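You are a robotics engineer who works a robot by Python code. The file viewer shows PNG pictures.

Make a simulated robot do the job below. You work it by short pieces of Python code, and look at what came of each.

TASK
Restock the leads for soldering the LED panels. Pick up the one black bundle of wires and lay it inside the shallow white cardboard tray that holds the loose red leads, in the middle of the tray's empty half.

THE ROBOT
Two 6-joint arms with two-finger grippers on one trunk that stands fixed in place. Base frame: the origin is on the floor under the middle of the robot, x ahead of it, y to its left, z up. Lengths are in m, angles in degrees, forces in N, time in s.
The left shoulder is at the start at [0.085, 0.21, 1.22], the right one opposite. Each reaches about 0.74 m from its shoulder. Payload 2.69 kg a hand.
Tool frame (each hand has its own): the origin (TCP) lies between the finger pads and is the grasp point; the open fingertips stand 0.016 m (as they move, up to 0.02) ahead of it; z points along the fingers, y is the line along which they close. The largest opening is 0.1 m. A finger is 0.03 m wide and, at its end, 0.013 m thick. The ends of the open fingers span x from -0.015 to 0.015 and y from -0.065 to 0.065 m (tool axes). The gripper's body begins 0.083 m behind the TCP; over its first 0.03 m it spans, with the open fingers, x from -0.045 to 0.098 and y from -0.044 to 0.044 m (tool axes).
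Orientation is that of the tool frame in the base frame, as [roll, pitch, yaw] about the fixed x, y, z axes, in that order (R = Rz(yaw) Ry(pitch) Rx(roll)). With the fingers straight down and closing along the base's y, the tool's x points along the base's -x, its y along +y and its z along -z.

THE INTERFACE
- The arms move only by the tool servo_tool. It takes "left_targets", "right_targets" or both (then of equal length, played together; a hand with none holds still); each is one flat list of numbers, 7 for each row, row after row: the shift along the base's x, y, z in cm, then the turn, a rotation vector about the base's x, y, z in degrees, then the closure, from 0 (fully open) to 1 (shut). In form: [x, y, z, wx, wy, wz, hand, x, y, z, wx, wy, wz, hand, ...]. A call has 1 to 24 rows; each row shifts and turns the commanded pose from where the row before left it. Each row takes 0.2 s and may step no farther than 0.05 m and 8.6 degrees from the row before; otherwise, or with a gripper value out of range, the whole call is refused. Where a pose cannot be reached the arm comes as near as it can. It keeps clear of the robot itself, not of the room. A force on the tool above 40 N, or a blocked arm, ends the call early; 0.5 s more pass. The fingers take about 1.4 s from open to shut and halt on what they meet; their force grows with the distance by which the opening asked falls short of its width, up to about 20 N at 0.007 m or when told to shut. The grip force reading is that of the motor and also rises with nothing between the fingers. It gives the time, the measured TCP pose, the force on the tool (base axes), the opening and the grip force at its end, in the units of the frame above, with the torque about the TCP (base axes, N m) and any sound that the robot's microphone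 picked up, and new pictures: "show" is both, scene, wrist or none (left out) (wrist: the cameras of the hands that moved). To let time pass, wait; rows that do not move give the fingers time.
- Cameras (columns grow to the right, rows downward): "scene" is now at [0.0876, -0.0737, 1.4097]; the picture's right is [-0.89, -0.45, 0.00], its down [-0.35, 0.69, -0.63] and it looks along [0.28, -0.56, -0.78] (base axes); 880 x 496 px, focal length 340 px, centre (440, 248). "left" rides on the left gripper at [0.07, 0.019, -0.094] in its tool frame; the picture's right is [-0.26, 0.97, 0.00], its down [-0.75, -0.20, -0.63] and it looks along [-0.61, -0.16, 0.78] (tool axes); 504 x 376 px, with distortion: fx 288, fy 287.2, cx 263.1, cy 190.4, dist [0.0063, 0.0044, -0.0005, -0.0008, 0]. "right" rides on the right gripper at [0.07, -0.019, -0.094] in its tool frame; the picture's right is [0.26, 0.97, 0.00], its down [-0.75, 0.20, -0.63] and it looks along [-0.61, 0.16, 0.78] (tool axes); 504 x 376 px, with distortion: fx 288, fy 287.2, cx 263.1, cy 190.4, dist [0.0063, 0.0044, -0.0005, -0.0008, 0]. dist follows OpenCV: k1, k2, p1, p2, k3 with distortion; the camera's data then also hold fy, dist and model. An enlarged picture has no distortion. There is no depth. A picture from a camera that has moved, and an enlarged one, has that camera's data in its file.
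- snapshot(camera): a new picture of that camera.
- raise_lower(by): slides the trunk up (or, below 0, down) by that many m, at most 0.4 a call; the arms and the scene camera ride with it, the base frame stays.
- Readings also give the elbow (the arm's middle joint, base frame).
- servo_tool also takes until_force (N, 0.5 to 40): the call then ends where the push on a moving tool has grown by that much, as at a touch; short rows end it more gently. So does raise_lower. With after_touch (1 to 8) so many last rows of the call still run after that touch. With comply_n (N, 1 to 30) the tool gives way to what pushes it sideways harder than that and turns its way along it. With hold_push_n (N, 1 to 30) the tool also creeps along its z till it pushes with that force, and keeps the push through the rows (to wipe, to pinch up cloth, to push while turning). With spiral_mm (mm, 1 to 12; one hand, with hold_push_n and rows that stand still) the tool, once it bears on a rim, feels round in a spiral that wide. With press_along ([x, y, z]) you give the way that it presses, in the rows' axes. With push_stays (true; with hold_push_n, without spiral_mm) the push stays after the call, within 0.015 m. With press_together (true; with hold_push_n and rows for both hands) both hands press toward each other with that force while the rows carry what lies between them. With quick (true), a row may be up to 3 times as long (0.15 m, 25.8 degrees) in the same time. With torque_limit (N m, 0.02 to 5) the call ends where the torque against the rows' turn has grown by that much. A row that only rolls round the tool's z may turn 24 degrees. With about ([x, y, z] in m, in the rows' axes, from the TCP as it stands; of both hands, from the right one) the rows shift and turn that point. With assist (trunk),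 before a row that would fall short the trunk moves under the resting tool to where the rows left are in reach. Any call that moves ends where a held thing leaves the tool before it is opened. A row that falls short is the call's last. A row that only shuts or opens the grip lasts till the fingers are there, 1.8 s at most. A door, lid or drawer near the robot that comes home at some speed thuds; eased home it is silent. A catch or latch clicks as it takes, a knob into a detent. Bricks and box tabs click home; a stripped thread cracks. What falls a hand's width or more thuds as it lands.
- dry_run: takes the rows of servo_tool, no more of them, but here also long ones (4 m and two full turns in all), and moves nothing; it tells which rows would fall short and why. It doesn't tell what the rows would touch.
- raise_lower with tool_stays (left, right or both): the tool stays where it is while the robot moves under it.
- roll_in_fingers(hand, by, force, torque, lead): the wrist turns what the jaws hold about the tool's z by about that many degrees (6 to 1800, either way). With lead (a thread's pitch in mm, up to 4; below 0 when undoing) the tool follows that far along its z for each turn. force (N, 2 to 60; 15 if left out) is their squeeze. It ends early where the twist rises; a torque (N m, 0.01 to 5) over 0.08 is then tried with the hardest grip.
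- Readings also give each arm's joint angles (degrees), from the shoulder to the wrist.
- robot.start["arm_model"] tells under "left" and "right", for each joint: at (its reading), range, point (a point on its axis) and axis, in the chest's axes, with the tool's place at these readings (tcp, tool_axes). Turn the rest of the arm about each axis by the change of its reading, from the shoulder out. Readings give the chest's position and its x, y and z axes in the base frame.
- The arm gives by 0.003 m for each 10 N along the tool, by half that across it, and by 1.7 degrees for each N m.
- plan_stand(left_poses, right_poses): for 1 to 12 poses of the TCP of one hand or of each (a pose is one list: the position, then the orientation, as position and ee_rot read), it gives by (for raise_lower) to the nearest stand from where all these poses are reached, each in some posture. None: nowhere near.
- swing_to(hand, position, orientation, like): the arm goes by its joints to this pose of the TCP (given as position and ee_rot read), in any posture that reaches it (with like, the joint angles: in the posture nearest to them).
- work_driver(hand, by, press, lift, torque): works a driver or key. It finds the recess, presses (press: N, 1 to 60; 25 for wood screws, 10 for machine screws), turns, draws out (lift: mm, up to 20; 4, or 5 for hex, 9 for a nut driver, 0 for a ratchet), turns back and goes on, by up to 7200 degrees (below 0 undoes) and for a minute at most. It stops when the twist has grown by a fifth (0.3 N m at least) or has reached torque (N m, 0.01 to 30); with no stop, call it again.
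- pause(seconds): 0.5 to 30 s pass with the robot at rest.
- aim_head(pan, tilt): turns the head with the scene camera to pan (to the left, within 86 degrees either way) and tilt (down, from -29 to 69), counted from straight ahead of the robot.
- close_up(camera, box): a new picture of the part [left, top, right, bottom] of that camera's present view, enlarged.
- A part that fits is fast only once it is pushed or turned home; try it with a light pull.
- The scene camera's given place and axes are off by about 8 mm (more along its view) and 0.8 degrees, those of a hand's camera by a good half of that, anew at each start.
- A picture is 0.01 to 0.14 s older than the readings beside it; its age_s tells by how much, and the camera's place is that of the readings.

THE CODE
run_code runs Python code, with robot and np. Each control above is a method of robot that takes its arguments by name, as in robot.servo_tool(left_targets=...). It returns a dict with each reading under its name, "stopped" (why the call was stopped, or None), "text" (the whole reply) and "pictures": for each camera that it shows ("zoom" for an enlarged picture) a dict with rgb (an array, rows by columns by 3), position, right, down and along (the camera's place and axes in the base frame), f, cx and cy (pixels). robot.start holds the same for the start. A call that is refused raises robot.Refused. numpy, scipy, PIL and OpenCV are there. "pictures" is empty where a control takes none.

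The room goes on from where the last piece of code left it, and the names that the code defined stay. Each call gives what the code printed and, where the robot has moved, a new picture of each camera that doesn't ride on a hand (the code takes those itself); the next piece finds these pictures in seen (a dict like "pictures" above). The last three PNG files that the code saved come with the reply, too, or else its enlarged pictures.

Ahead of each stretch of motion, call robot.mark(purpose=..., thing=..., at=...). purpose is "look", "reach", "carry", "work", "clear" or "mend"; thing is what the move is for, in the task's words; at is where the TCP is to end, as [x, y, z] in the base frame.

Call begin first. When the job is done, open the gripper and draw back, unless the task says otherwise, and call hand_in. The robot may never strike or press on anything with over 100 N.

Request:
begin()

```text
The code runs in /workdir/runs/start0.
t: 0.0
left_position: [0.5626, 0.2115, 0.9348]
left_ee_rot: [179.9, 0.0, 179.8]
left_wrist_force: [-0.1, 0.1, -0.4]
left_torque: [-0.02, 0.01, -0.03]
left_grip_width: 0.1003
left_grip_force: 0.1
left_joint angles: [53.4, 6.8, 0.0, 64.3, 11.9, -115.1, 13.5]
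left_elbow: [0.3268, 0.2023, 1.0643]
right_position: [0.3108, -0.3491, 1.057]
right_ee_rot: [-179.9, 0.0, 180.0]
right_wrist_force: [-0.2, 0.2, 0.4]
right_torque: [-0.01, 0.0, 0.03]
right_grip_width: 0.1
right_grip_force: 0.1
right_joint angles: [17.2, 83.0, 0.0, 116.2, -88.1, 107.5, -147.3]
right_elbow: [0.1371, -0.4945, 1.1905]
trunk travel left (down, up): [-0.77, 0.17]
chest position: [0.0004, -0.0006, 1.2127]
chest axes: [[1.0, -0.0004, -0.0002], [0.0004, 1.0, 0.0001], [0.0002, -0.0001, 1.0]]
head pan, tilt: [-63.0, 51.2]
at 0 s; pictures: scene
```

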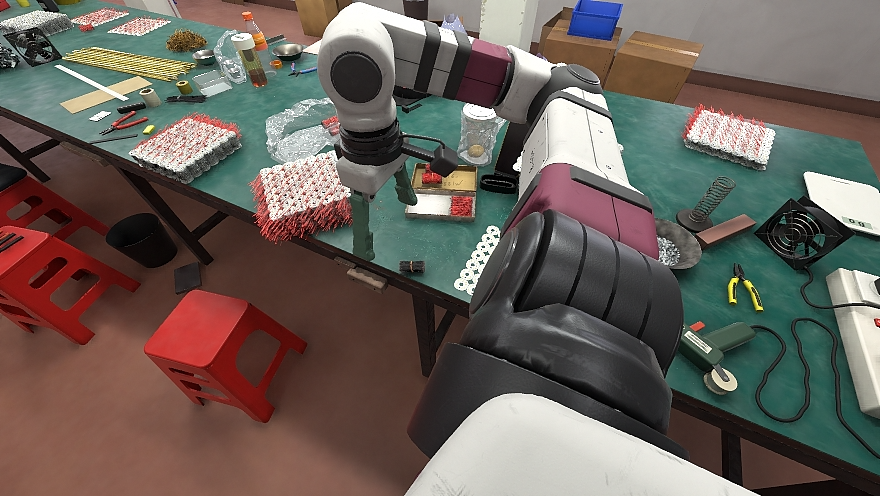

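```python
from PIL import Image
print(robot.start.keys())
s=robot.start['pictures']['scene']
print({k:v for k,v in s.items() if k!='rgb'})
z1=robot.close_up(camera='scene',box=[370,140,530,290])
print({k:v for k,v in z1['pictures']['zoom'].items() if k!='rgb'})
Image.fromarray(z1['pictures']['zoom']['rgb']).save('z1.png')
z2=robot.close_up(camera='scene',box=[380,245,450,290])
Image.fromarray(z2['pictures']['zoom']['rgb']).save('z2.png')
r=robot.snapshot(camera='right')
print({k:v for k,v in r['pictures']['right'].items() if k!='rgb'})
Image.fromarray(r['pictures']['right']['rgb']).save('r.png')
print(robot.start['arm_model'])
```

```text
dict_keys(['stopped', 'text', 't', 'left_position', 'left_ee_rot', 'left_wrist_force', 'left_torque', 'left_grip_width', 'left_grip_force', 'left_joint angles', 'left_elbow', 'right_position', 'right_ee_rot', 'right_wrist_force', 'right_torque', 'right_grip_width', 'right_grip_force', 'right_joint angles', 'right_elbow', 'trunk travel left (down, up)', 'chest position', 'chest axes', 'head pan, tilt', 'pictures', 'arm_model'])
{'position': array([ 0.0876, -0.0737,  1.4097]), 'right': array([-8.914e-01, -4.532e-01,  1.000e-04]), 'down': array([-0.3532,  0.6947, -0.6266]), 'along': array([ 0.2839, -0.5586, -0.7793]), 'f': 340.2, 'cx': 440.0, 'cy': 248.0, 'age_s': 0.121}
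{'position': array([ 0.0876, -0.0737,  1.4097]), 'right': array([-8.914e-01, -4.532e-01,  1.000e-04]), 'down': array([-0.3532,  0.6947, -0.6266]), 'along': array([ 0.2839, -0.5586, -0.7793]), 'f': 1125.0, 'cx': 406.9, 'cy': 357.1, 'age_s': 0.121}
{'position': array([ 0.2399, -0.3672,  1.1506]), 'right': array([-2.563e-01,  9.666e-01, -3.000e-04]), 'down': array([0.7511, 0.1993, 0.6295]), 'along': array([ 0.6085,  0.1612, -0.777 ]), 'f': 288.0, 'cx': 263.1, 'cy': 190.4, 'fy': 287.2, 'dist': array([ 0.0063,  0.0044, -0.0005, -0.0008,  0.    ]), 'model': 'radial', 'age_s': 0.133}
{'left': {'at': [53.38, 6.82, 0.0, 64.29, 11.94, -115.13, 13.54], 'range': [[-66.0, 170.0], [-23.0, 147.0], [0.0, 0.0], [2.0, 144.0], [-164.0, 164.0], [-115.0, 115.0], [-172.0, 172.0]], 'point': [[0.0698, 0.1482, 0.0001], [0.085, 0.2101, 0.0074], [0.1532, 0.2103, -0.0456], [0.3286, 0.204, -0.148], [0.4073, 0.1908, -0.1404], [0.5615, 0.2121, -0.0724], [0.5615, 0.2121, -0.1274]], 'axis': [[0.0, -0.9554, -0.2954], [0.5964, -0.2371, 0.7669], [0.0, 0.0, 0.0], [-0.1444, -0.9715, -0.188], [-0.8799, 0.213, -0.4247], [-0.2349, -0.972, -0.0007], [-0.0002, -0.0007, 1.0]], 'slides': [False, False, False, False, False, False, False], 'tcp': [0.5616, 0.2122, -0.2774], 'tool_axes': [[-1.0, 0.0009, -0.0002], [0.0009, 1.0, 0.0007], [0.0002, 0.0007, -1.0]]}, 'right': {'at': [17.25, 83.0, 0.0, 116.22, -88.1, 107.46, -147.31], 'range': [[-66.0, 170.0], [-23.0, 147.0], [0.0, 0.0], [2.0, 144.0], [-164.0, 164.0], [-115.0, 115.0], [-172.0, 172.0]], 'point': [[0.0698, -0.1479, 0.0001], [0.0754, -0.2119, 0.0009], [0.0859, -0.297, -0.0081], [0.1367, -0.4934, -0.0212], [0.2118, -0.4779, 0.0023], [0.3096, -0.3476, 0.0503], [0.3096, -0.3476, -0.0047]], 'axis': [[0.0, -0.9553, 0.2956], [-0.955, -0.0877, -0.2834], [0.0, 0.0, 0.0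], [-0.2706, -0.1338, 0.9533], [0.803, 0.5148, 0.3002], [-0.5397, 0.8419, -0.0002], [0.0002, -0.0001, -1.0]], 'slides': [False, False, False, False, False, False, False], 'tcp': [0.3096, -0.3477, -0.1547], 'tool_axes': [[-1.0, 0.0006, -0.0002], [0.0006, 1.0, -0.0001], [0.0002, -0.0001, -1.0]]}}
at 0 s; pictures: z1.png, z2.png, r.png
```

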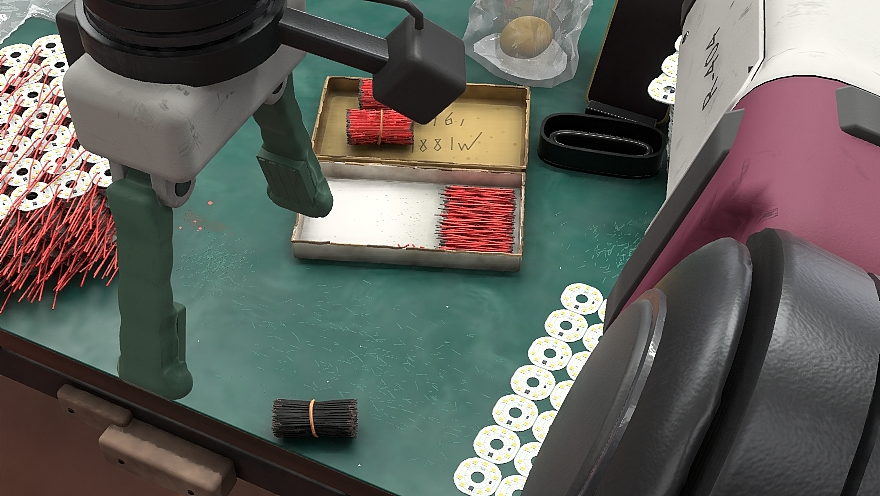

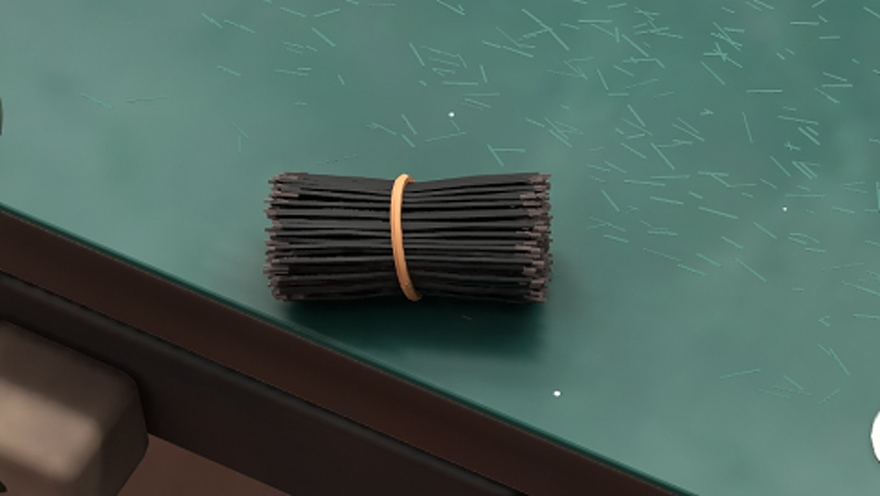

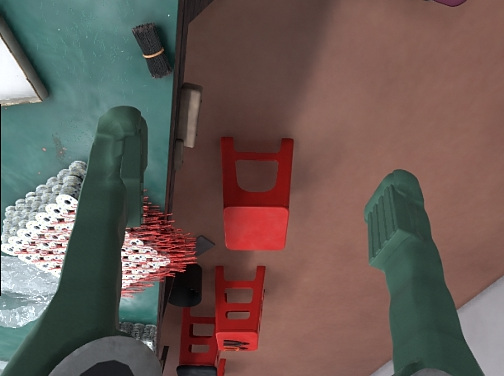

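```python
import cv2
def ray(p,u,v):
    if 'dist' in p and p.get('dist') is not None:
        K=np.array([[p['f'],0,p['cx']],[0,p.get('fy',p['f']),p['cy']],[0,0,1]])
        x,y=cv2.undistortPoints(np.array([[[u,v]]],float),K,np.array(p['dist']))[0,0]
    else:
        x=(u-p['cx'])/p['f'];y=(v-p['cy'])/p.get('fy',p['f'])
    d=p['along']+x*p['right']+y*p['down']
    return np.array(p['position']),d/np.linalg.norm(d)
def onz(p,u,v,z):
    o,d=ray(p,u,v);return o+d*(z-o[2])/d[2]
def tri(*rs):
    A=np.zeros((3,3));b=np.zeros(3)
    for o,d in rs:
        M=np.eye(3)-np.outer(d,d);A+=M;b+=M@o
    X=np.linalg.solve(A,b)
    return X,[np.linalg.norm(np.cross(X-o,d)) for o,d in rs]
def proj(p,X):
    q=np.array(X)-p['position'];z=q@p['along']
    return p['cx']+p['f']*(q@p['right'])/z,p['cy']+p.get('fy',p['f'])*(q@p['down'])/z
Z1=z1['pictures']['zoom'];Z2=z2['pictures']['zoom'];R0=r['pictures']['right']
Z3=robot.close_up(camera='right',box=[100,5,210,95])['pictures']['zoom']
Z4=robot.close_up(camera='right',box=[0,10,120,130])['pictures']['zoom']
Z5=robot.close_up(camera='scene',box=[395,180,490,232])['pictures']['zoom']
for n,p in (('z3',Z3),('z4',Z4),('z5',Z5)):
    Image.fromarray(p['rgb']).save(n+'.png');print(p['rgb'].shape,{k:v for k,v in p.items() if k!='rgb'})
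print(tri(ray(Z2,408,237),ray(R0,152.5,51)))
```

```text
(376, 504, 3) {'position': array([ 0.2399, -0.3672,  1.1506]), 'right': array([-2.563e-01,  9.666e-01, -3.000e-04]), 'down': array([0.7511, 0.1993, 0.6295]), 'along': array([ 0.6085,  0.1612, -0.777 ]), 'f': 1206.5, 'cx': 702.2, 'cy': 774.8, 'age_s': 0.133}
(376, 504, 3) {'position': array([ 0.2399, -0.3672,  1.1506]), 'right': array([-2.563e-01,  9.666e-01, -3.000e-04]), 'down': array([0.7511, 0.1993, 0.6295]), 'along': array([ 0.6085,  0.1612, -0.777 ]), 'f': 905.4, 'cx': 817.4, 'cy': 564.3, 'age_s': 0.133}
(496, 880, 3) {'position': array([ 0.0876, -0.0737,  1.4097]), 'right': array([-8.914e-01, -4.532e-01,  1.000e-04]), 'down': array([-0.3532,  0.6947, -0.6266]), 'along': array([ 0.2839, -0.5586, -0.7793]), 'f': 3151.4, 'cx': 416.8, 'cy': 637.1, 'age_s': 0.121}
(array([ 0.38112966, -0.49302012,  0.7043516 ]), [np.float64(0.0005698435168699266), np.float64(0.0005698435168700755)])
at 0 s; pictures: z3.png, z4.png, z5.png
```

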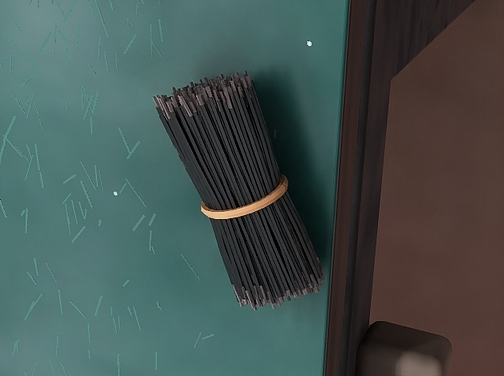

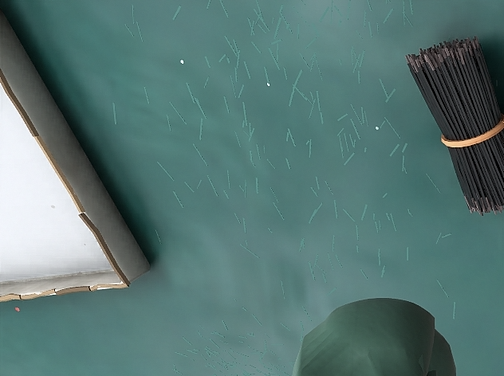

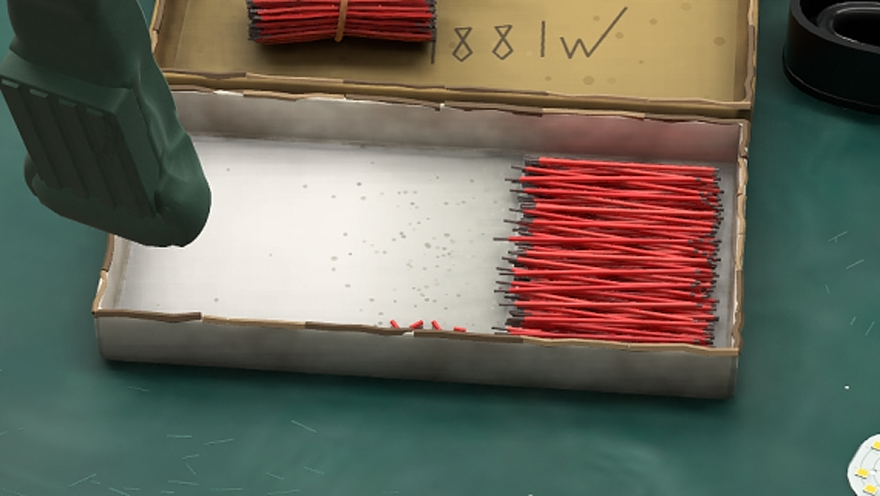

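```python
np.set_printoptions(precision=4,suppress=True)
print('dot1',tri(ray(Z2,557,393),ray(Z3,309,43)))
print('dot2',tri(ray(Z2,451,114.5),ray(Z3,115,193)))
print('tray top corner',tri(ray(Z5,95,311),ray(Z4,129,285)))
print('tray bot corner',tri(ray(Z5,101,359),ray(Z4,150,268)))
print('rim notch',tri(ray(Z5,201,317),ray(Z4,82,213)))
for zt in (0.68,0.69,0.70):
    print(zt)
    for n,(u,v) in dict(nl=(95,311),nr=(738,352),fr=(748,122),fl=(170,88)).items():
        print(n,onz(Z5,u,v,zt+0.028))
    print('bottom',onz(Z5,101,359,zt),onz(Z5,733,399,zt))
    print('red edge',onz(Z5,515,165,zt+.008),onz(Z5,500,330,zt+.008))
    a=onz(Z2,268,237,zt+.016);b=onz(Z2,550,238,zt+.016);print('bundle',a,b,np.linalg.norm(a-b),np.degrees(np.arctan2(*(a-b)[1::-1])))
    a=onz(Z3,279,295,zt+.016);b=onz(Z3,202,88,zt+.016);print('bundle',a,b,np.linalg.norm(a-b),np.degrees(np.arctan2(*(a-b)[1::-1])))
```

```text
dot1 (array([ 0.3321, -0.4748,  0.6973]), [np.float64(0.0003407145520335132), np.float64(0.00034071455203352956)])
dot2 (array([ 0.4001, -0.5435,  0.6813]), [np.float64(0.0009515914912932449), np.float64(0.0009515914912930615)])
tray top corner (array([ 0.516 , -0.6775,  0.6738]), [np.float64(0.003992352177940088), np.float64(0.003992352177940003)])
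tray bot corner (array([ 0.5227, -0.687 ,  0.6388]), [np.float64(0.003919209575974088), np.float64(0.003919209575974102)])
rim notch (array([ 0.4997, -0.7173,  0.6403]), [np.float64(0.0024152451578643847), np.float64(0.0024152451578641804)])
0.68
nl [ 0.4917 -0.6475  0.708 ]
nr [ 0.3061 -0.722   0.708 ]
fr [ 0.3446 -0.8199  0.708 ]
fl [ 0.5224 -0.7482  0.708 ]
bottom [ 0.4952 -0.6527  0.68  ] [ 0.3081 -0.7282  0.68  ]
red edge [ 0.413  -0.7863  0.688 ] [ 0.3838 -0.715   0.688 ]
bundle [ 0.4132 -0.4832  0.696 ] [ 0.3543 -0.5129  0.696 ] 0.06599338729278932 26.70381507319685
bundle [ 0.4168 -0.481   0.696 ] [ 0.3549 -0.5086  0.696 ] 0.0677458404185507 24.01727022191604
0.69
nl [ 0.486  -0.6393  0.718 ]
nr [ 0.303  -0.7128  0.718 ]
fr [ 0.341  -0.8092  0.718 ]
fl [ 0.5162 -0.7386  0.718 ]
bottom [ 0.4896 -0.6448  0.69  ] [ 0.305  -0.7193  0.69  ]
red edge [ 0.4085 -0.7764  0.698 ] [ 0.3797 -0.7062  0.698 ]
bundle [ 0.4087 -0.4775  0.706 ] [ 0.3505 -0.5067  0.706 ] 0.06506872164485897 26.703815073196825
bundle [ 0.4129 -0.4785  0.706 ] [ 0.3524 -0.5054  0.706 ] 0.06625561075690194 24.01727022191614
0.7
nl [ 0.4802 -0.6311  0.728 ]
nr [ 0.2999 -0.7035  0.728 ]
fr [ 0.3373 -0.7986  0.728 ]
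fl [ 0.51  -0.729  0.728]
bottom [ 0.484  -0.6368  0.7   ] [ 0.302  -0.7103  0.7   ]
red edge [ 0.404  -0.7666  0.708 ] [ 0.3756 -0.6973  0.708 ]
bundle [ 0.4041 -0.4718  0.716 ] [ 0.3468 -0.5006  0.716 ] 0.06414405599692855 26.703815073196825
bundle [ 0.409 -0.476  0.716] [ 0.3498 -0.5023  0.716 ] 0.0647653810952532 24.017270221916075
at 0 s; pictures: none, as the robot has not moved
```

```python
L0=robot.snapshot(camera='left')['pictures']['left']
Image.fromarray(L0['rgb']).save('l.png')
from scipy.spatial.transform import Rotation as Rot
def toolR(yaw,lean,flip=False):
    # tool points toward horizontal direction yaw, leaning 'lean' from straight down; flip: camera on the upper side
    R0=np.diag([-1.,1,-1])
    if flip: R0=R0@Rot.from_euler('z',180,degrees=True).as_matrix()
    return Rot.from_euler('z',yaw,degrees=True).as_matrix()@Rot.from_euler('y',-lean,degrees=True).as_matrix()@R0
def rpy(R): return list(Rot.from_matrix(R).as_euler('xyz',degrees=True))
for lean in (0,15,25,30,35,45):
  for flip in (False,True):
    try:
        o=robot.plan_stand(right_poses=[[0.455,-0.707,0.715]+rpy(toolR(-58,lean,flip))])
        print(lean,flip,o['text'])
    except Exception as e: print(lean,flip,e)
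```

```text
0 False by: None
0 True by: None
15 False by: None
15 True by: None
25 False by: None
25 True by: None
30 False by: None
30 True by: None
35 False by: -0.3
35 True by: -0.3
45 False by: -0.3
45 True by: -0.3
at 0 s; pictures: scene, l.png
```

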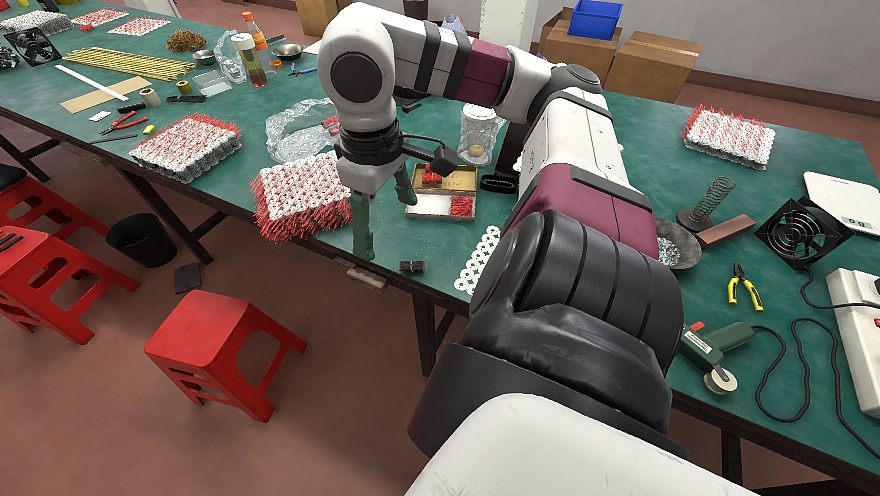

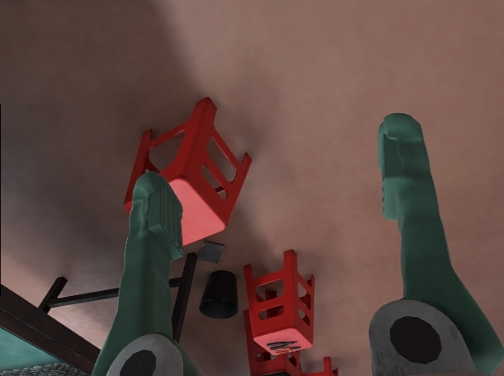

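```python
Z6=robot.close_up(camera='left',box=[0,286,120,376])['pictures']['zoom']
Z7=robot.close_up(camera='right',box=[60,0,300,180])['pictures']['zoom']
Z8=robot.close_up(camera='scene',box=[100,100,480,314])['pictures']['zoom']
for n,p in (('z6',Z6),('z7',Z7),('z8',Z8)):
    Image.fromarray(p['rgb']).save(n+'.png')
```

```text
at 0 s; pictures: z6.png, z7.png, z8.png
```

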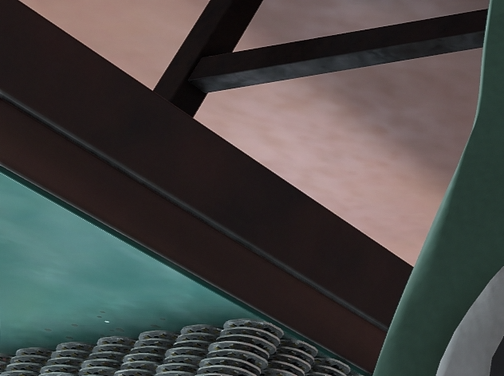

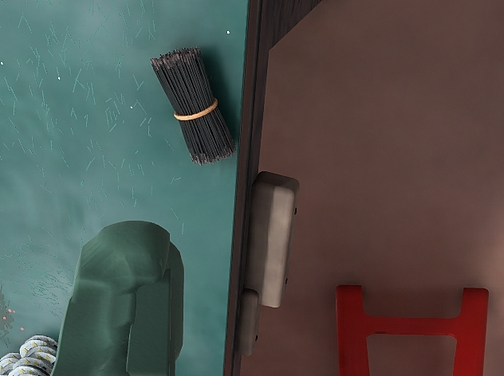

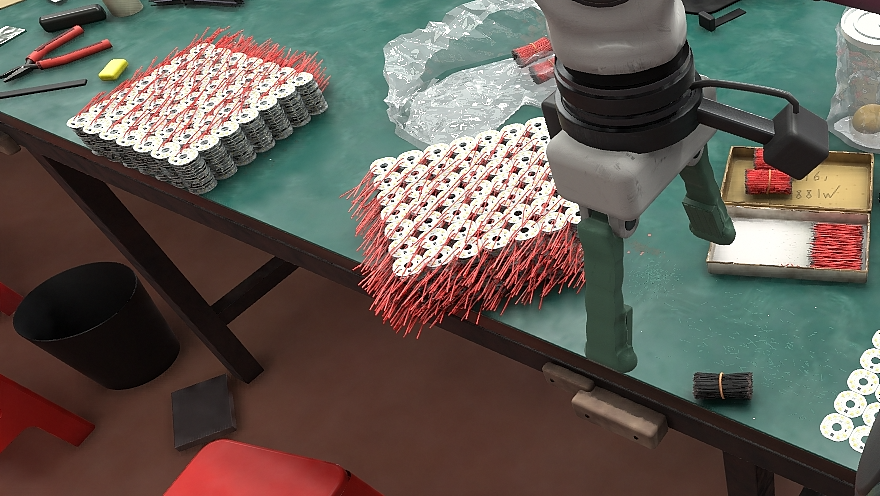

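```python
for zt in (0.68,0.70,0.72,0.74,0.76,0.78):
    print(zt,'L',onz(Z6,0,169,zt)[:2],onz(Z6,280,327,zt)[:2],'R',onz(Z7,248,0,zt)[:2],onz(Z7,223,375,zt)[:2],'S',onz(Z2,0,205,zt)[:2],onz(Z2,695,494,zt)[:2],onz(Z8,350,259,zt)[:2],onz(Z8,215,203,zt)[:2])
# robot's own fingertips as a check of the scene camera
print(proj(Z1,[0.3108,-0.3491+0.0565,1.057-0.016]),proj(Z1,[0.3108,-0.3491-0.0565,1.057-0.016]))
```

```text
0.68 L [ 1.0169 -0.5811] [ 1.2639 -0.5774] R [ 0.3141 -0.4672] [ 0.6312 -0.4668] S [ 0.483  -0.4713] [ 0.2967 -0.4748] [ 0.9235 -0.4638] [ 1.1735 -0.4589]
0.7 L [ 0.9866 -0.5344] [ 1.2194 -0.5309] R [ 0.311 -0.463] [ 0.6146 -0.4626] S [ 0.4721 -0.4604] [ 0.291  -0.4638] [ 0.9006 -0.4531] [ 1.1437 -0.4484]
0.72 L [ 0.9564 -0.4876] [ 1.1749 -0.4844] R [ 0.3078 -0.4587] [ 0.5979 -0.4584] S [ 0.4613 -0.4495] [ 0.2852 -0.4528] [ 0.8777 -0.4424] [ 1.1139 -0.4378]
0.74 L [ 0.9262 -0.4409] [ 1.1305 -0.4378] R [ 0.3047 -0.4545] [ 0.5813 -0.4541] S [ 0.4505 -0.4386] [ 0.2795 -0.4418] [ 0.8548 -0.4317] [ 1.0842 -0.4272]
0.76 L [ 0.8959 -0.3941] [ 1.086  -0.3913] R [ 0.3015 -0.4502] [ 0.5647 -0.4499] S [ 0.4396 -0.4277] [ 0.2738 -0.4308] [ 0.8319 -0.421 ] [ 1.0544 -0.4167]
0.78 L [ 0.8657 -0.3474] [ 1.0415 -0.3448] R [ 0.2984 -0.446 ] [ 0.5481 -0.4457] S [ 0.4288 -0.4168] [ 0.268  -0.4199] [ 0.809  -0.4103] [ 1.0246 -0.4061]
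(np.float64(169.5373857958125), np.float64(357.3933974326976)) (np.float64(304.95364119815395), np.float64(192.62322324306993))
at 0 s; pictures: none, as the robot has not moved
```

```python
from scipy.optimize import least_squares
AM=robot.start['arm_model']['right']
q0=np.array(AM['at']);P=np.array(AM['point']);AX=np.array(AM['axis']);RG=np.array(AM['range'])
CH=np.array(robot.start['chest position'])
def fk(q,dz=0):
    R=np.eye(3);t=np.zeros(3);pts=[]
    for i in range(7):
        pts.append(R@P[i]+t)
        if i==2: continue
        Ri=Rot.from_rotvec(AX[i]/np.linalg.norm(AX[i])*np.radians(q[i]-q0[i])).as_matrix()
        t=t+R@(P[i]-Ri@P[i]);R=R@Ri
    c=CH+[0,0,dz]
    return R@np.array(AM['tcp'])+t+c,R@np.array(AM['tool_axes']).T,np.array(pts)+c
idx=[0,1,3,4,5,6]
def ik(p,R,dz,qi):
    def f(x):
        q=np.zeros(7);q[idx]=x
        a,b,_=fk(q,dz)
        return np.r_[(a-p)*1000,np.degrees(Rot.from_matrix(b@R.T).as_rotvec())*3]
    s=least_squares(f,np.clip(np.array(qi)[idx],RG[idx,0]+.01,RG[idx,1]-.01),bounds=(RG[idx,0],RG[idx,1]))
    q=np.zeros(7);q[idx]=s.x
    return q,np.linalg.norm(s.fun)
np.set_printoptions(precision=3,suppress=True,linewidth=160)
zt=0.733
print('bundle',onz(Z3,279,295,zt+.014),onz(Z3,202,88,zt+.014),'tray',onz(Z4,129,285,zt+.026),onz(Z4,150,268,zt),onz(Z4,0,75,zt+.026))
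for dz in (-0.15,-0.2,-0.25,-0.3):
  for lean in (20,25,30):
    q,e=ik(np.array([0.369,-0.48,0.755]),toolR(24,lean,True),dz,[20,60,0,90,-88,90,-30])
    q2,e2=ik(np.array([0.437,-0.686,0.758]),toolR(-66,lean,True),dz,q)
    q3,e3=ik(np.array([0.437,-0.686,0.81]),toolR(-66,lean,True),dz,q)
    print(dz,lean,q.round(),round(e,1),fk(q,dz)[2][3],'|',q2.round(),round(e2,1),fk(q2,dz)[2][3],'|',q3.round(),round(e3,1))
```

```text
bundle [ 0.397 -0.468  0.747] [ 0.342 -0.493  0.747] tray [ 0.47  -0.623  0.759] [ 0.474 -0.629  0.733] [ 0.392 -0.654  0.759]
-0.15 20 [ -9.  75.   0.  81. -91.  64. -40.] 0.0 [ 0.071 -0.491  0.985] | [  47.   64.    0.    3. -140.   57.   10.] 7.3 [ 0.247 -0.445  1.02 ] | [  53.   67.    0.    3. -144.   64.   10.] 0.7
-0.15 25 [-13.  75.   0.  81. -85.  56. -44.] 0.0 [ 0.059 -0.492  0.988] | [  39.   64.    0.   16. -139.   59.   18.] 0.0 [ 0.228 -0.451  0.998] | [  36.   69.    0.   28. -137.   70.   23.] 0.0
-0.15 30 [-17.  75.   0.  81. -78.  50. -50.] 0.0 [ 0.047 -0.491  0.989] | [  30.   64.    0.   31. -139.   60.   28.] 0.0 [ 0.201 -0.459  0.978] | [  29.   69.    0.   39. -137.   68.   30.] 0.0
-0.2 20 [-12.  85.   0.  85. -81.  62. -37.] 0.0 [ 0.071 -0.5    0.985] | [  53.   67.    0.    3. -144.   64.   10.] 0.9 [ 0.248 -0.448  0.999] | [  51.   71.    0.   16. -143.   76.   14.] 0.0
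-0.2 25 [-18.  87.   0.  86. -73.  53. -42.] 0.0 [ 0.059 -0.501  0.996] | [  36.   68.    0.   28. -137.   69.   22.] 0.0 [ 0.21  -0.464  0.96 ] | [  39.   73.    0.   33. -137.   77.   23.] 0.0
-0.2 30 [-24.  88.   0.  86. -64.  44. -50.] 0.0 [ 0.049 -0.501  1.003] | [  29.   69.    0.   39. -137.   68.   30.] 0.0 [ 0.19  -0.47   0.947] | [-66. 134.   0.  62. -32.  22.  31.] 44.6
-0.25 20 [-24. 102.   0.  87. -61.  52. -42.] 0.0 [ 0.078 -0.496  1.018] | [-66. 133.   0.  61. -22.  28.  21.] 57.2 [ 0.178 -0.449  1.075] | [-66. 135.   0.  51. -19.  39.  18.] 38.7
-0.25 25 [-31. 104.   0.  87. -50.  45. -50.] 6.6 [ 0.077 -0.494  1.025] | [-66. 133.   0.  62. -27.  25.  25.] 50.9 [ 0.18  -0.448  1.075] | [-66. 135.   0.  52. -22.  36.  21.] 30.5
-0.25 30 [-34. 103.   0.  87. -42.  41. -59.] 12.3 [ 0.071 -0.495  1.02 ] | [-66. 134.   0.  62. -32.  22.  31.] 45.6 [ 0.183 -0.446  1.076] | [-66. 136.   0.  53. -26.  32.  25.] 23.0
-0.3 20 [-17. 106.   0.  83. -58.  63. -41.] 12.5 [ 0.089 -0.492  0.984] | [-66. 135.   0.  51. -19.  39.  19.] 39.2 [ 0.186 -0.444  1.027] | [-66. 136.   0.  40. -16.  51.  16.] 29.0
-0.3 25 [-19. 105.   0.  81. -53.  60. -46.] 20.8 [ 0.086 -0.493  0.981] | [-66. 135.   0.  52. -22.  35.  21.] 31.1 [ 0.188 -0.443  1.027] | [-66. 137.   0.  41. -19.  48.  18.] 19.5
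-0.3 30 [-22. 104.   0.  80. -46.  57. -53.] 28.2 [ 0.083 -0.494  0.976] | [-66. 136.   0.  54. -26.  32.  26.] 23.7 [ 0.19  -0.441  1.028] | [-66. 138.   0.  42. -21.  44.  21.] 10.5
at 0 s; pictures: none, as the robot has not moved
```

```python
def pose(o): return np.array(o['right_position']),Rot.from_euler('xyz',o['right_ee_rot'],degrees=True).as_matrix()
def rows_from(ps,Rs,gs):
    out=[]
    for i in range(1,len(ps)):
        out+=list((ps[i]-ps[i-1])*100)+list(np.degrees(Rot.from_matrix(Rs[i]@Rs[i-1].T).as_rotvec()))+[gs[i]]
    return [float(x) for x in out]
def ease(n,k=2):
    w=np.ones(n)
    for i in range(min(k,n//2)):
        w[i]=w[-1-i]=(i+1)/(k+1)
    return np.r_[0,np.cumsum(w)/w.sum()]
def line(p0,Ra,p1,Rb,g0,g1,n,k=2):
    s=ease(n,k);rv=Rot.from_matrix(Rb@Ra.T).as_rotvec()
    return rows_from([p0+(p1-p0)*x for x in s],[Rot.from_rotvec(rv*x).as_matrix()@Ra for x in s],[g0+(g1-g0)*x for x in s])
G=np.array([0.369,-0.480,0.756]);RGp=toolR(24,25,True)
robot.mark(purpose='reach',thing='black bundle of wires',at=[float(x) for x in G])
o=robot.raise_lower(by=-0.17);print(o['text'])
p,R=pose(o)
PRE=G-0.085*RGp[:,2]
rows=line(p,R,PRE,RGp,0,0.4,21)
print(PRE,np.linalg.norm(np.array(rows).reshape(-1,7)[:,3:6],axis=1).max())
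print(robot.dry_run(right_targets=rows)['text'])
q=np.array(o['right_joint angles']);pp=p.copy();RR=R.copy()
for rw in np.array(rows).reshape(-1,7):
    pp=pp+rw[:3]/100;RR=Rot.from_rotvec(np.radians(rw[3:6])).as_matrix()@RR
    q,e=ik(pp,RR,-0.17,q);print(q.round(),round(e,1),pp+RR@[0.098,0,-0.083])
Z9=robot.close_up(camera='scene',box=[360,110,520,240])['pictures']['zoom']
Image.fromarray(Z9['rgb']).save('z9.png')
R1=robot.snapshot(camera='right')['pictures']['right'];Image.fromarray(R1['rgb']).save('r1.png')
```

```text
t: 2.6
left_position: [0.5618, 0.2126, 0.7658]
left_ee_rot: [179.9, 0.0, 179.8]
left_wrist_force: [-1.1, -0.3, -0.2]
left_torque: [0.0, 0.02, -0.02]
left_grip_width: 0.1003
left_grip_force: 0.0
left_joint angles: [53.4, 6.8, 0.0, 64.2, 11.9, -115.1, 13.5]
left_elbow: [0.3285, 0.2048, 0.8941]
right_position: [0.3099, -0.3478, 0.8891]
right_ee_rot: [-179.9, 0.0, 180.0]
right_wrist_force: [-0.1, -0.5, 0.5]
right_torque: [-0.01, 0.0, 0.0]
right_grip_width: 0.1
right_grip_force: 0.0
right_joint angles: [17.4, 82.9, 0.0, 116.1, -88.2, 107.6, -147.3]
right_elbow: [0.1358, -0.4942, 1.0208]
trunk travel left (down, up): [-0.6, 0.34]
chest position: [-0.0016, -0.0004, 1.0433]
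chest axes: [[1.0, 0.0, 0.0001], [0.0, 1.0, 0.0], [-0.0001, 0.0, 1.0]]
head pan, tilt: [-63.0, 51.2]
[ 0.336 -0.495  0.833] 8.242036101120151
right hand would fall short: row 6, 7, 8, 9, 10, 11, 12, 13, 14, 17, 19 (row 6: the arm can't take that pose from this posture; short by 0.003 m and 3.0 degrees; the last pose is in reach with the trunk moved by 0.05 m; with assist the robot looks for a place from which the rows are in reach)
[  16.   84.    0.  115.  -87.  106. -146.] 0.0 [ 0.213 -0.347  0.971]
[  14.   86.    0.  114.  -86.  103. -143.] 0.0 [ 0.215 -0.344  0.97 ]
[   9.   90.    0.  111.  -83.   97. -139.] 0.0 [ 0.219 -0.341  0.968]
[   4.   94.    0.  109.  -80.   91. -135.] 0.0 [ 0.225 -0.339  0.967]
[  -2.  100.    0.  107.  -75.   83. -133.] 0.0 [ 0.232 -0.337  0.965]
[ -10.  106.    0.  104.  -68.   74. -131.] 1.7 [ 0.24  -0.336  0.964]
[ -12.  106.    0.  102.  -66.   73. -126.] 4.4 [ 0.25  -0.337  0.964]
[ -14.  105.    0.   99.  -65.   72. -122.] 7.0 [ 0.26  -0.338  0.963]
[ -16.  105.    0.   97.  -63.   71. -118.] 9.5 [ 0.271 -0.341  0.962]
[ -18.  105.    0.   95.  -61.   69. -113.] 11.9 [ 0.283 -0.346  0.962]
[ -20.  105.    0.   93.  -58.   68. -109.] 14.1 [ 0.295 -0.352  0.961]
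[ -22.  105.    0.   91.  -56.   66. -104.] 16.1 [ 0.308 -0.36   0.961]
[-23. 105.   0.  89. -54.  64. -99.] 18.0 [ 0.32  -0.369  0.96 ]
[-25. 104.   0.  87. -52.  63. -95.] 19.7 [ 0.332 -0.38   0.96 ]
[-27. 104.   0.  86. -50.  61. -89.] 21.2 [ 0.343 -0.393  0.959]
[-29. 104.   0.  85. -48.  59. -84.] 22.4 [ 0.354 -0.406  0.957]
[-30. 104.   0.  84. -47.  56. -79.] 23.5 [ 0.363 -0.421  0.956]
[-32. 104.   0.  83. -45.  54. -73.] 24.2 [ 0.372 -0.438  0.954]
[-33. 104.   0.  83. -44.  52. -66.] 24.7 [ 0.379 -0.455  0.952]
[-34. 104.   0.  82. -44.  50. -62.] 24.9 [ 0.383 -0.467  0.951]
[-35. 104.   0.  82. -44.  50. -59.] 24.9 [ 0.385 -0.473  0.95 ]
at 3 s; pictures: scene, z9.png, r1.png
```

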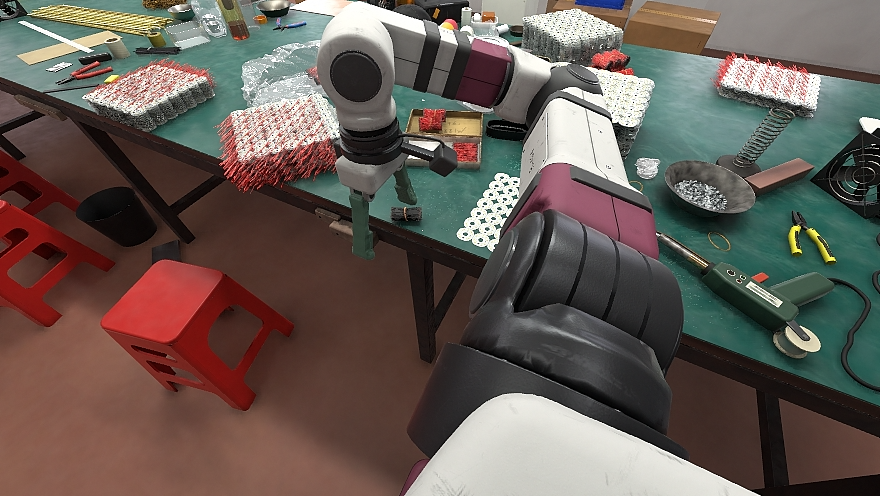

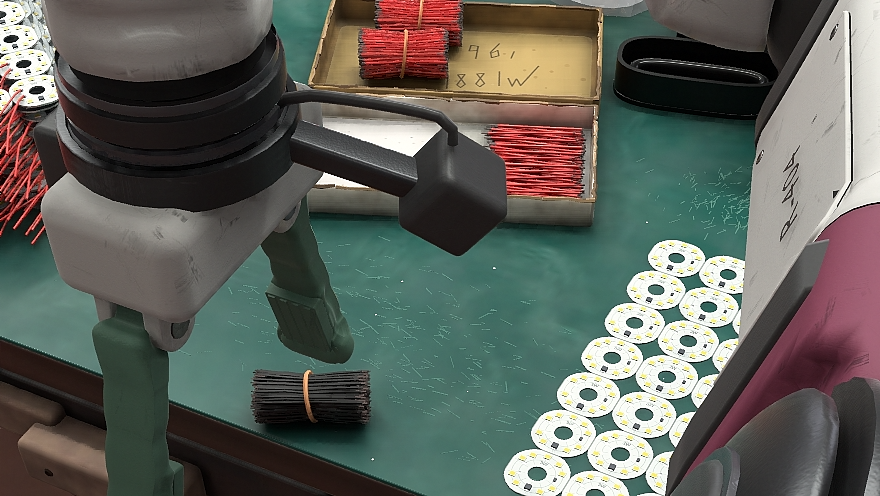

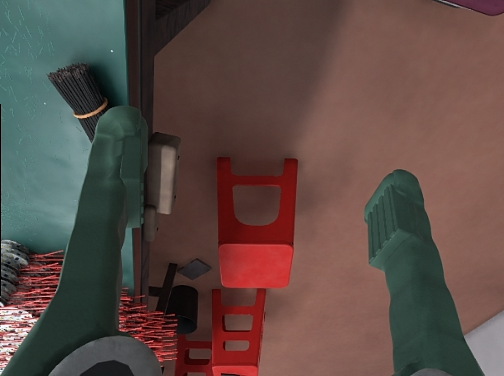

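```python
Z10=robot.close_up(camera='right',box=[10,35,150,140])['pictures']['zoom']
Image.fromarray(Z10['rgb']).resize((1008,752),Image.LANCZOS).save('z10.png')
Z11=robot.close_up(camera='scene',box=[375,193,445,235])['pictures']['zoom']
Image.fromarray(Z11['rgb']).save('z11.png')
np.set_printoptions(precision=4,suppress=True,linewidth=160)
def specks(p,th=215):
    m=(p['rgb'].min(2)>th).astype(np.uint8)
    n,l,st,c=cv2.connectedComponentsWithStats(m)
    return [(c[i].round(1),st[i,4]) for i in range(1,n) if st[i,4]<60][:12]
for n,p in (('Z3',Z3),('Z4',Z4),('Z10',Z10),('Z2',Z2),('Z11',Z11)): print(n,specks(p,190))
```

```text
Z3 [(array([309. ,  43.2]), np.int32(10)), (array([115., 193.]), np.int32(6))]
Z4 [(array([181.6,  61.3]), np.int32(7)), (array([267.5,  84. ]), np.int32(4)), (array([376.3, 127.7]), np.int32(3)), (array([453., 146.]), np.int32(3)), (array([ 84., 212.]), np.int32(1)), (array([106., 259.]), np.int32(1)), (array([ 48.9, 274.4]), np.int32(17)), (array([ 56., 274.]), np.int32(1)), (array([ 39.5, 276. ]), np.int32(2)), (array([ 42., 276.]), np.int32(1)), (array([ 11.5, 279. ]), np.int32(4)), (array([  0., 281.]), np.int32(1))]
Z10 [(array([363.7,  57.6]), np.int32(26)), (array([126. , 244.5]), np.int32(14)), (array([226., 281.]), np.int32(1)), (array([247., 295.]), np.int32(1))]
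Z2 [(array([451.2, 114.4]), np.int32(5)), (array([784.7, 208.3]), np.int32(3)), (array([556.9, 393.2]), np.int32(15))]
Z11 [(array([879., 231.]), np.int32(1)), (array([585.9, 441. ]), np.int32(26))]
at 3 s; pictures: z10.png, z11.png
```

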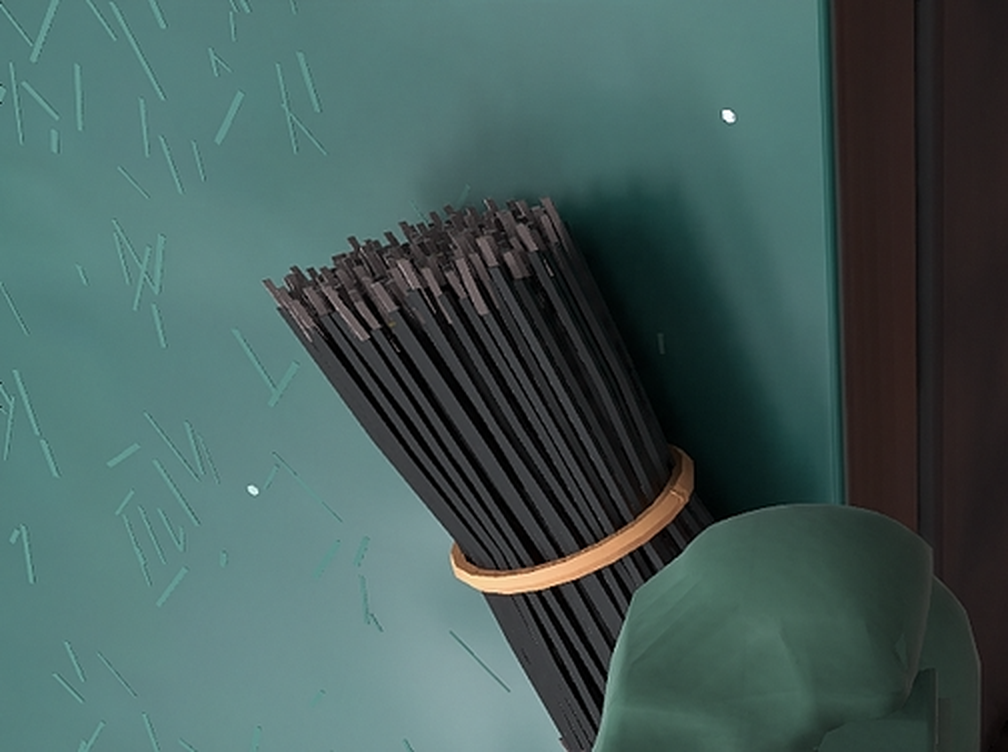

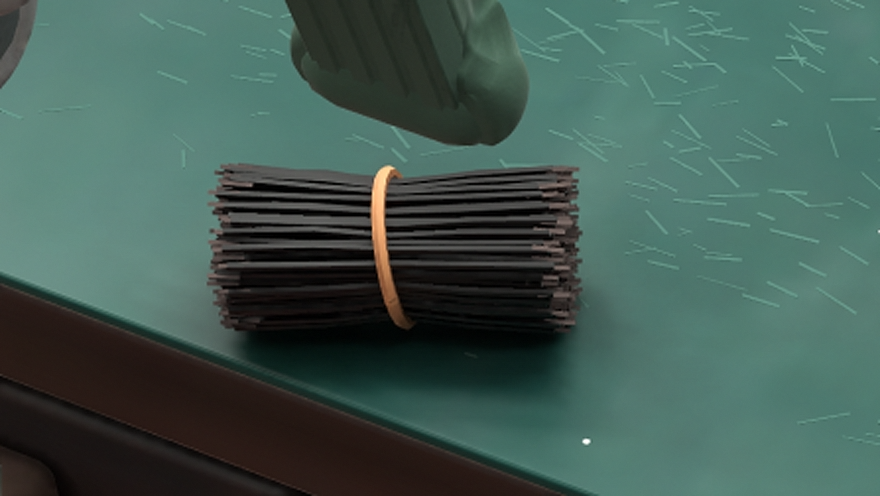

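```python
print('dot1 R',tri(ray(Z3,309,43.2),ray(Z10,363.7,57.6)))
print('dot2 R',tri(ray(Z3,115,193),ray(Z10,126,244.5)))
print('dot1 S',tri(ray(Z2,556.9,393.2),ray(Z11,585.9,441)))
print('band R',tri(ray(Z3,244.5,193),ray(Z10,286,255)))
print('band S',tri(ray(Z2,408,237),ray(Z11,396,247)))
for a,b,pp in (((201,206),(288,180),Z3),((226,277),(345,231),Z10)):
    A=onz(pp,*a,0.747);B=onz(pp,*b,0.747);print(A,B,(A+B)/2,np.linalg.norm(A-B))
print('tray nr S',tri(ray(Z5,738,352),ray(Z9,594,201)),'bot',tri(ray(Z5,733,399),ray(Z9,592,225)),'fr',tri(ray(Z5,748,122),ray(Z9,599,106)))
CH=np.array(o['chest position'])+[0,0,0.17]
def check(rows,o):
    q=np.array(o['right_joint angles']);pp,RR=pose(o)
    for rw in np.array(rows).reshape(-1,7):
        pp=pp+rw[:3]/100;RR=Rot.from_rotvec(np.radians(rw[3:6])).as_matrix()@RR
        q,e=ik(pp,RR,-0.17,q);print(q.round(),round(e,1),pp,np.linalg.norm(rw[3:6]).round(1))
    print(robot.dry_run(right_targets=rows)['text'])
PRE=np.array([0.366,-0.481,0.795])
n=21;s=ease(n)
p,R=pose(o)
ps=[p+(PRE-p)*x for x in s]
Rs=[R]+[Rot.from_rotvec(np.radians(25*x**1.6)*np.array([np.sin(np.radians(24)),-np.cos(np.radians(24)),0])).as_matrix()@Rot.from_euler('z',-156*x,degrees=True).as_matrix()@np.diag([-1.,1,-1]) for x in s[1:]]
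print(np.abs(Rs[-1]-RGp).max())
rows=rows_from(ps,Rs,0.4*s)
check(rows,o)
```

```text
dot1 R (array([ 0.3239, -0.4642,  0.7404]), [np.float64(0.0003773619106810296), np.float64(0.00037736191068097274)])
dot2 R (array([ 0.3789, -0.5184,  0.7468]), [np.float64(0.0004379120149431954), np.float64(0.00043791201494297556)])
dot1 S (array([ 0.3082, -0.4357,  0.7666]), [np.float64(0.00022192969553959824), np.float64(0.00022192969553954436)])
band R (array([ 0.3644, -0.4758,  0.76  ]), [np.float64(0.0005658067097491787), np.float64(0.0005658067097491936)])
band S (array([ 0.3493, -0.4483,  0.7797]), [np.float64(7.349242999800481e-05), np.float64(7.349242999800841e-05)])
[ 0.3756 -0.4929  0.747 ] [ 0.361 -0.467  0.747] [ 0.3683 -0.4799  0.747 ] 0.02967087638624214
[ 0.3818 -0.4963  0.747 ] [ 0.3625 -0.4678  0.747 ] [ 0.3721 -0.4821  0.747 ] 0.034428977055463675
tray nr S (array([ 0.2842, -0.6551,  0.7802]), [np.float64(0.0005723092294433354), np.float64(0.0005723092294433734)]) bot (array([ 0.2816, -0.6483,  0.769 ]), [np.float64(0.0004158701158685425), np.float64(0.00041587011586853806)]) fr (array([ 0.3181, -0.7428,  0.7805]), [np.float64(3.964072349501526e-05), np.float64(3.964072349504338e-05)])
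3.3306690738754696e-16
[  17.   82.    0.  115.  -89.  108. -145.] 0.0 [ 0.3109 -0.3501  0.8874] 2.7
[  16.   83.    0.  114.  -89.  106. -141.] 0.0 [ 0.3129 -0.3548  0.8841] 5.5
[  14.   85.    0.  113.  -89.  103. -136.] 0.0 [ 0.3158 -0.3618  0.8792] 8.2
[  12.   86.    0.  112.  -89.  100. -130.] 0.0 [ 0.3188 -0.3688  0.8742] 8.2
[   9.   88.    0.  111.  -89.   97. -124.] 0.0 [ 0.3217 -0.3758  0.8693] 8.2
[   6.   89.    0.  109.  -88.   93. -118.] 0.0 [ 0.3247 -0.3829  0.8643] 8.3
[   4.   91.    0.  108.  -88.   89. -112.] 0.0 [ 0.3276 -0.3899  0.8594] 8.3
[   1.   93.    0.  106.  -87.   85. -106.] 0.0 [ 0.3306 -0.3969  0.8544] 8.3
[  -2.   94.    0.  105.  -86.   81. -100.] 0.0 [ 0.3335 -0.4039  0.8495] 8.3
[ -5.  96.   0. 104. -84.  77. -94.] 0.0 [ 0.3365 -0.4109  0.8445] 8.3
[ -8.  97.   0. 102. -82.  72. -89.] 0.0 [ 0.3394 -0.4179  0.8396] 8.3
[-11.  98.   0. 100. -81.  68. -83.] 0.0 [ 0.3424 -0.4249  0.8346] 8.3
[-14.  99.   0.  99. -79.  64. -78.] 0.0 [ 0.3453 -0.4319  0.8297] 8.4
[-16.  99.   0.  97. -77.  61. -73.] 0.0 [ 0.3483 -0.4389  0.8247] 8.4
[-18.  98.   0.  96. -75.  58. -68.] 0.0 [ 0.3512 -0.4459  0.8198] 8.4
[-19.  98.   0.  94. -74.  56. -63.] 0.0 [ 0.3542 -0.453   0.8148] 8.4
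[-20.  96.   0.  92. -73.  54. -58.] 0.0 [ 0.3571 -0.46    0.8099] 8.4
[-21.  94.   0.  90. -72.  53. -53.] 0.0 [ 0.3601 -0.467   0.8049] 8.4
[-21.  92.   0.  88. -70.  52. -48.] 0.0 [ 0.363 -0.474  0.8  ] 8.5
[-21.  91.   0.  87. -70.  51. -45.] 0.0 [ 0.365  -0.4787  0.7967] 5.6
[-21.  90.   0.  86. -69.  51. -43.] 0.0 [ 0.366 -0.481  0.795] 2.8
every row is in reach
at 3 s; pictures: scene
```

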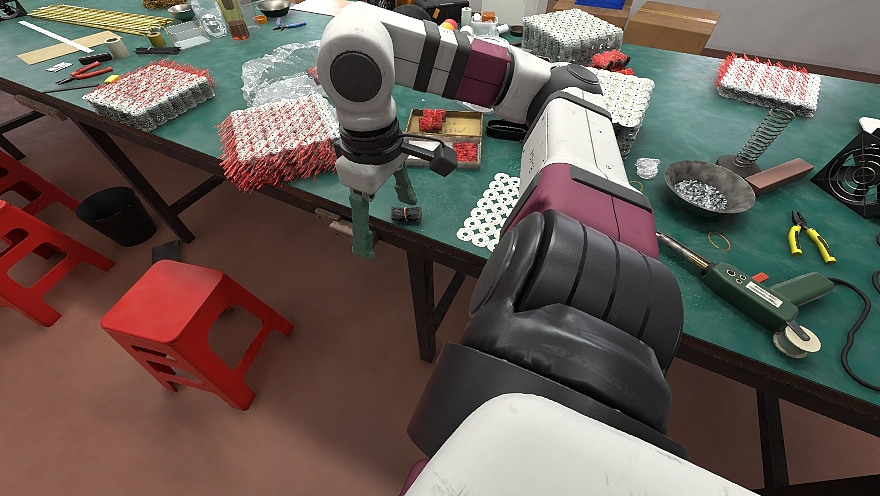

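```python
for pp in (Z2,Z11,Z3,Z10): print({k:v for k,v in pp.items() if k!='rgb'})
PRE=np.array([0.372,-0.474,0.825])
s=ease(n)
ps=[p+(PRE-p)*np.array([x,x,x]) for x in s]
def RL(lean,yawrot): return Rot.from_rotvec(np.radians(lean)*np.array([np.sin(np.radians(24)),-np.cos(np.radians(24)),0])).as_matrix()@Rot.from_euler('z',yawrot,degrees=True).as_matrix()@np.diag([-1.,1,-1])
Rs=[R]+[RL(17*x**1.6,-156*x) for x in s[1:]]
rows=rows_from(ps,Rs,0.4*s)
check(rows,o)
```

```text
{'position': array([ 0.0876, -0.0737,  1.4097]), 'right': array([-0.8914, -0.4532,  0.0001]), 'down': array([-0.3532,  0.6947, -0.6266]), 'along': array([ 0.2839, -0.5586, -0.7793]), 'f': 3749.9, 'cx': 715.6, 'cy': 33.1, 'age_s': 0.121}
{'position': array([ 0.0872, -0.0735,  1.24  ]), 'right': array([-0.8912, -0.4535, -0.0001]), 'down': array([-0.3533,  0.6945, -0.6268]), 'along': array([ 0.2843, -0.5586, -0.7792]), 'f': 4017.7, 'cx': 794.3, 'cy': 649.5, 'age_s': 0.12}
{'position': array([ 0.2399, -0.3672,  1.1506]), 'right': array([-0.2563,  0.9666, -0.0003]), 'down': array([0.7511, 0.1993, 0.6295]), 'along': array([ 0.6085,  0.1612, -0.777 ]), 'f': 1206.5, 'cx': 702.2, 'cy': 774.8, 'age_s': 0.133}
{'position': array([ 0.2391, -0.3659,  0.9822]), 'right': array([-0.2559,  0.9667,  0.0008]), 'down': array([0.7507, 0.1982, 0.6302]), 'along': array([ 0.6091,  0.1619, -0.7764]), 'f': 1031.7, 'cx': 902.2, 'cy': 555.3, 'age_s': 0.132}
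[  18.   82.    0.  115.  -89.  108. -145.] 0.0 [ 0.311 -0.35   0.888] 2.7
[  17.   83.    0.  114.  -89.  107. -141.] 0.0 [ 0.3132 -0.3544  0.8857] 5.5
[  15.   84.    0.  113.  -89.  105. -135.] 0.0 [ 0.3164 -0.3611  0.8824] 8.2
[  13.   85.    0.  112.  -89.  103. -129.] 0.0 [ 0.3197 -0.3677  0.879 ] 8.2
[  12.   86.    0.  110.  -89.  100. -123.] 0.0 [ 0.323  -0.3744  0.8756] 8.2
[  10.   87.    0.  109.  -89.   98. -117.] 0.0 [ 0.3262 -0.381   0.8722] 8.2
[   8.   88.    0.  107.  -89.   95. -111.] 0.0 [ 0.3295 -0.3877  0.8689] 8.2
[   7.   89.    0.  106.  -89.   93. -105.] 0.0 [ 0.3328 -0.3943  0.8655] 8.2
[  5.  90.   0. 104. -88.  90. -98.] 0.0 [ 0.336  -0.4009  0.8621] 8.3
[  3.  91.   0. 103. -87.  88. -92.] 0.0 [ 0.3393 -0.4076  0.8587] 8.3
[  2.  92.   0. 101. -87.  85. -86.] 0.0 [ 0.3426 -0.4142  0.8554] 8.3
[  0.  92.   0. 100. -86.  83. -80.] 0.0 [ 0.3459 -0.4209  0.852 ] 8.3
[ -1.  93.   0.  98. -85.  80. -74.] 0.0 [ 0.3491 -0.4275  0.8486] 8.3
[ -3.  93.   0.  97. -85.  78. -68.] 0.0 [ 0.3524 -0.4341  0.8452] 8.3
[ -4.  93.   0.  95. -84.  76. -62.] 0.0 [ 0.3557 -0.4408  0.8419] 8.3
[ -5.  93.   0.  93. -83.  74. -56.] 0.0 [ 0.3589 -0.4474  0.8385] 8.3
[ -6.  92.   0.  92. -82.  72. -50.] 0.0 [ 0.3622 -0.4541  0.8351] 8.3
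[ -7.  92.   0.  90. -81.  71. -44.] 0.0 [ 0.3655 -0.4607  0.8317] 8.3
[ -8.  91.   0.  88. -80.  69. -38.] 0.0 [ 0.3687 -0.4674  0.8284] 8.3
[ -8.  91.   0.  87. -80.  68. -35.] 0.0 [ 0.3709 -0.4718  0.8261] 5.6
[ -8.  91.   0.  86. -80.  68. -33.] 0.0 [ 0.372 -0.474  0.825] 2.8
every row is in reach
at 3 s; pictures: scene
```

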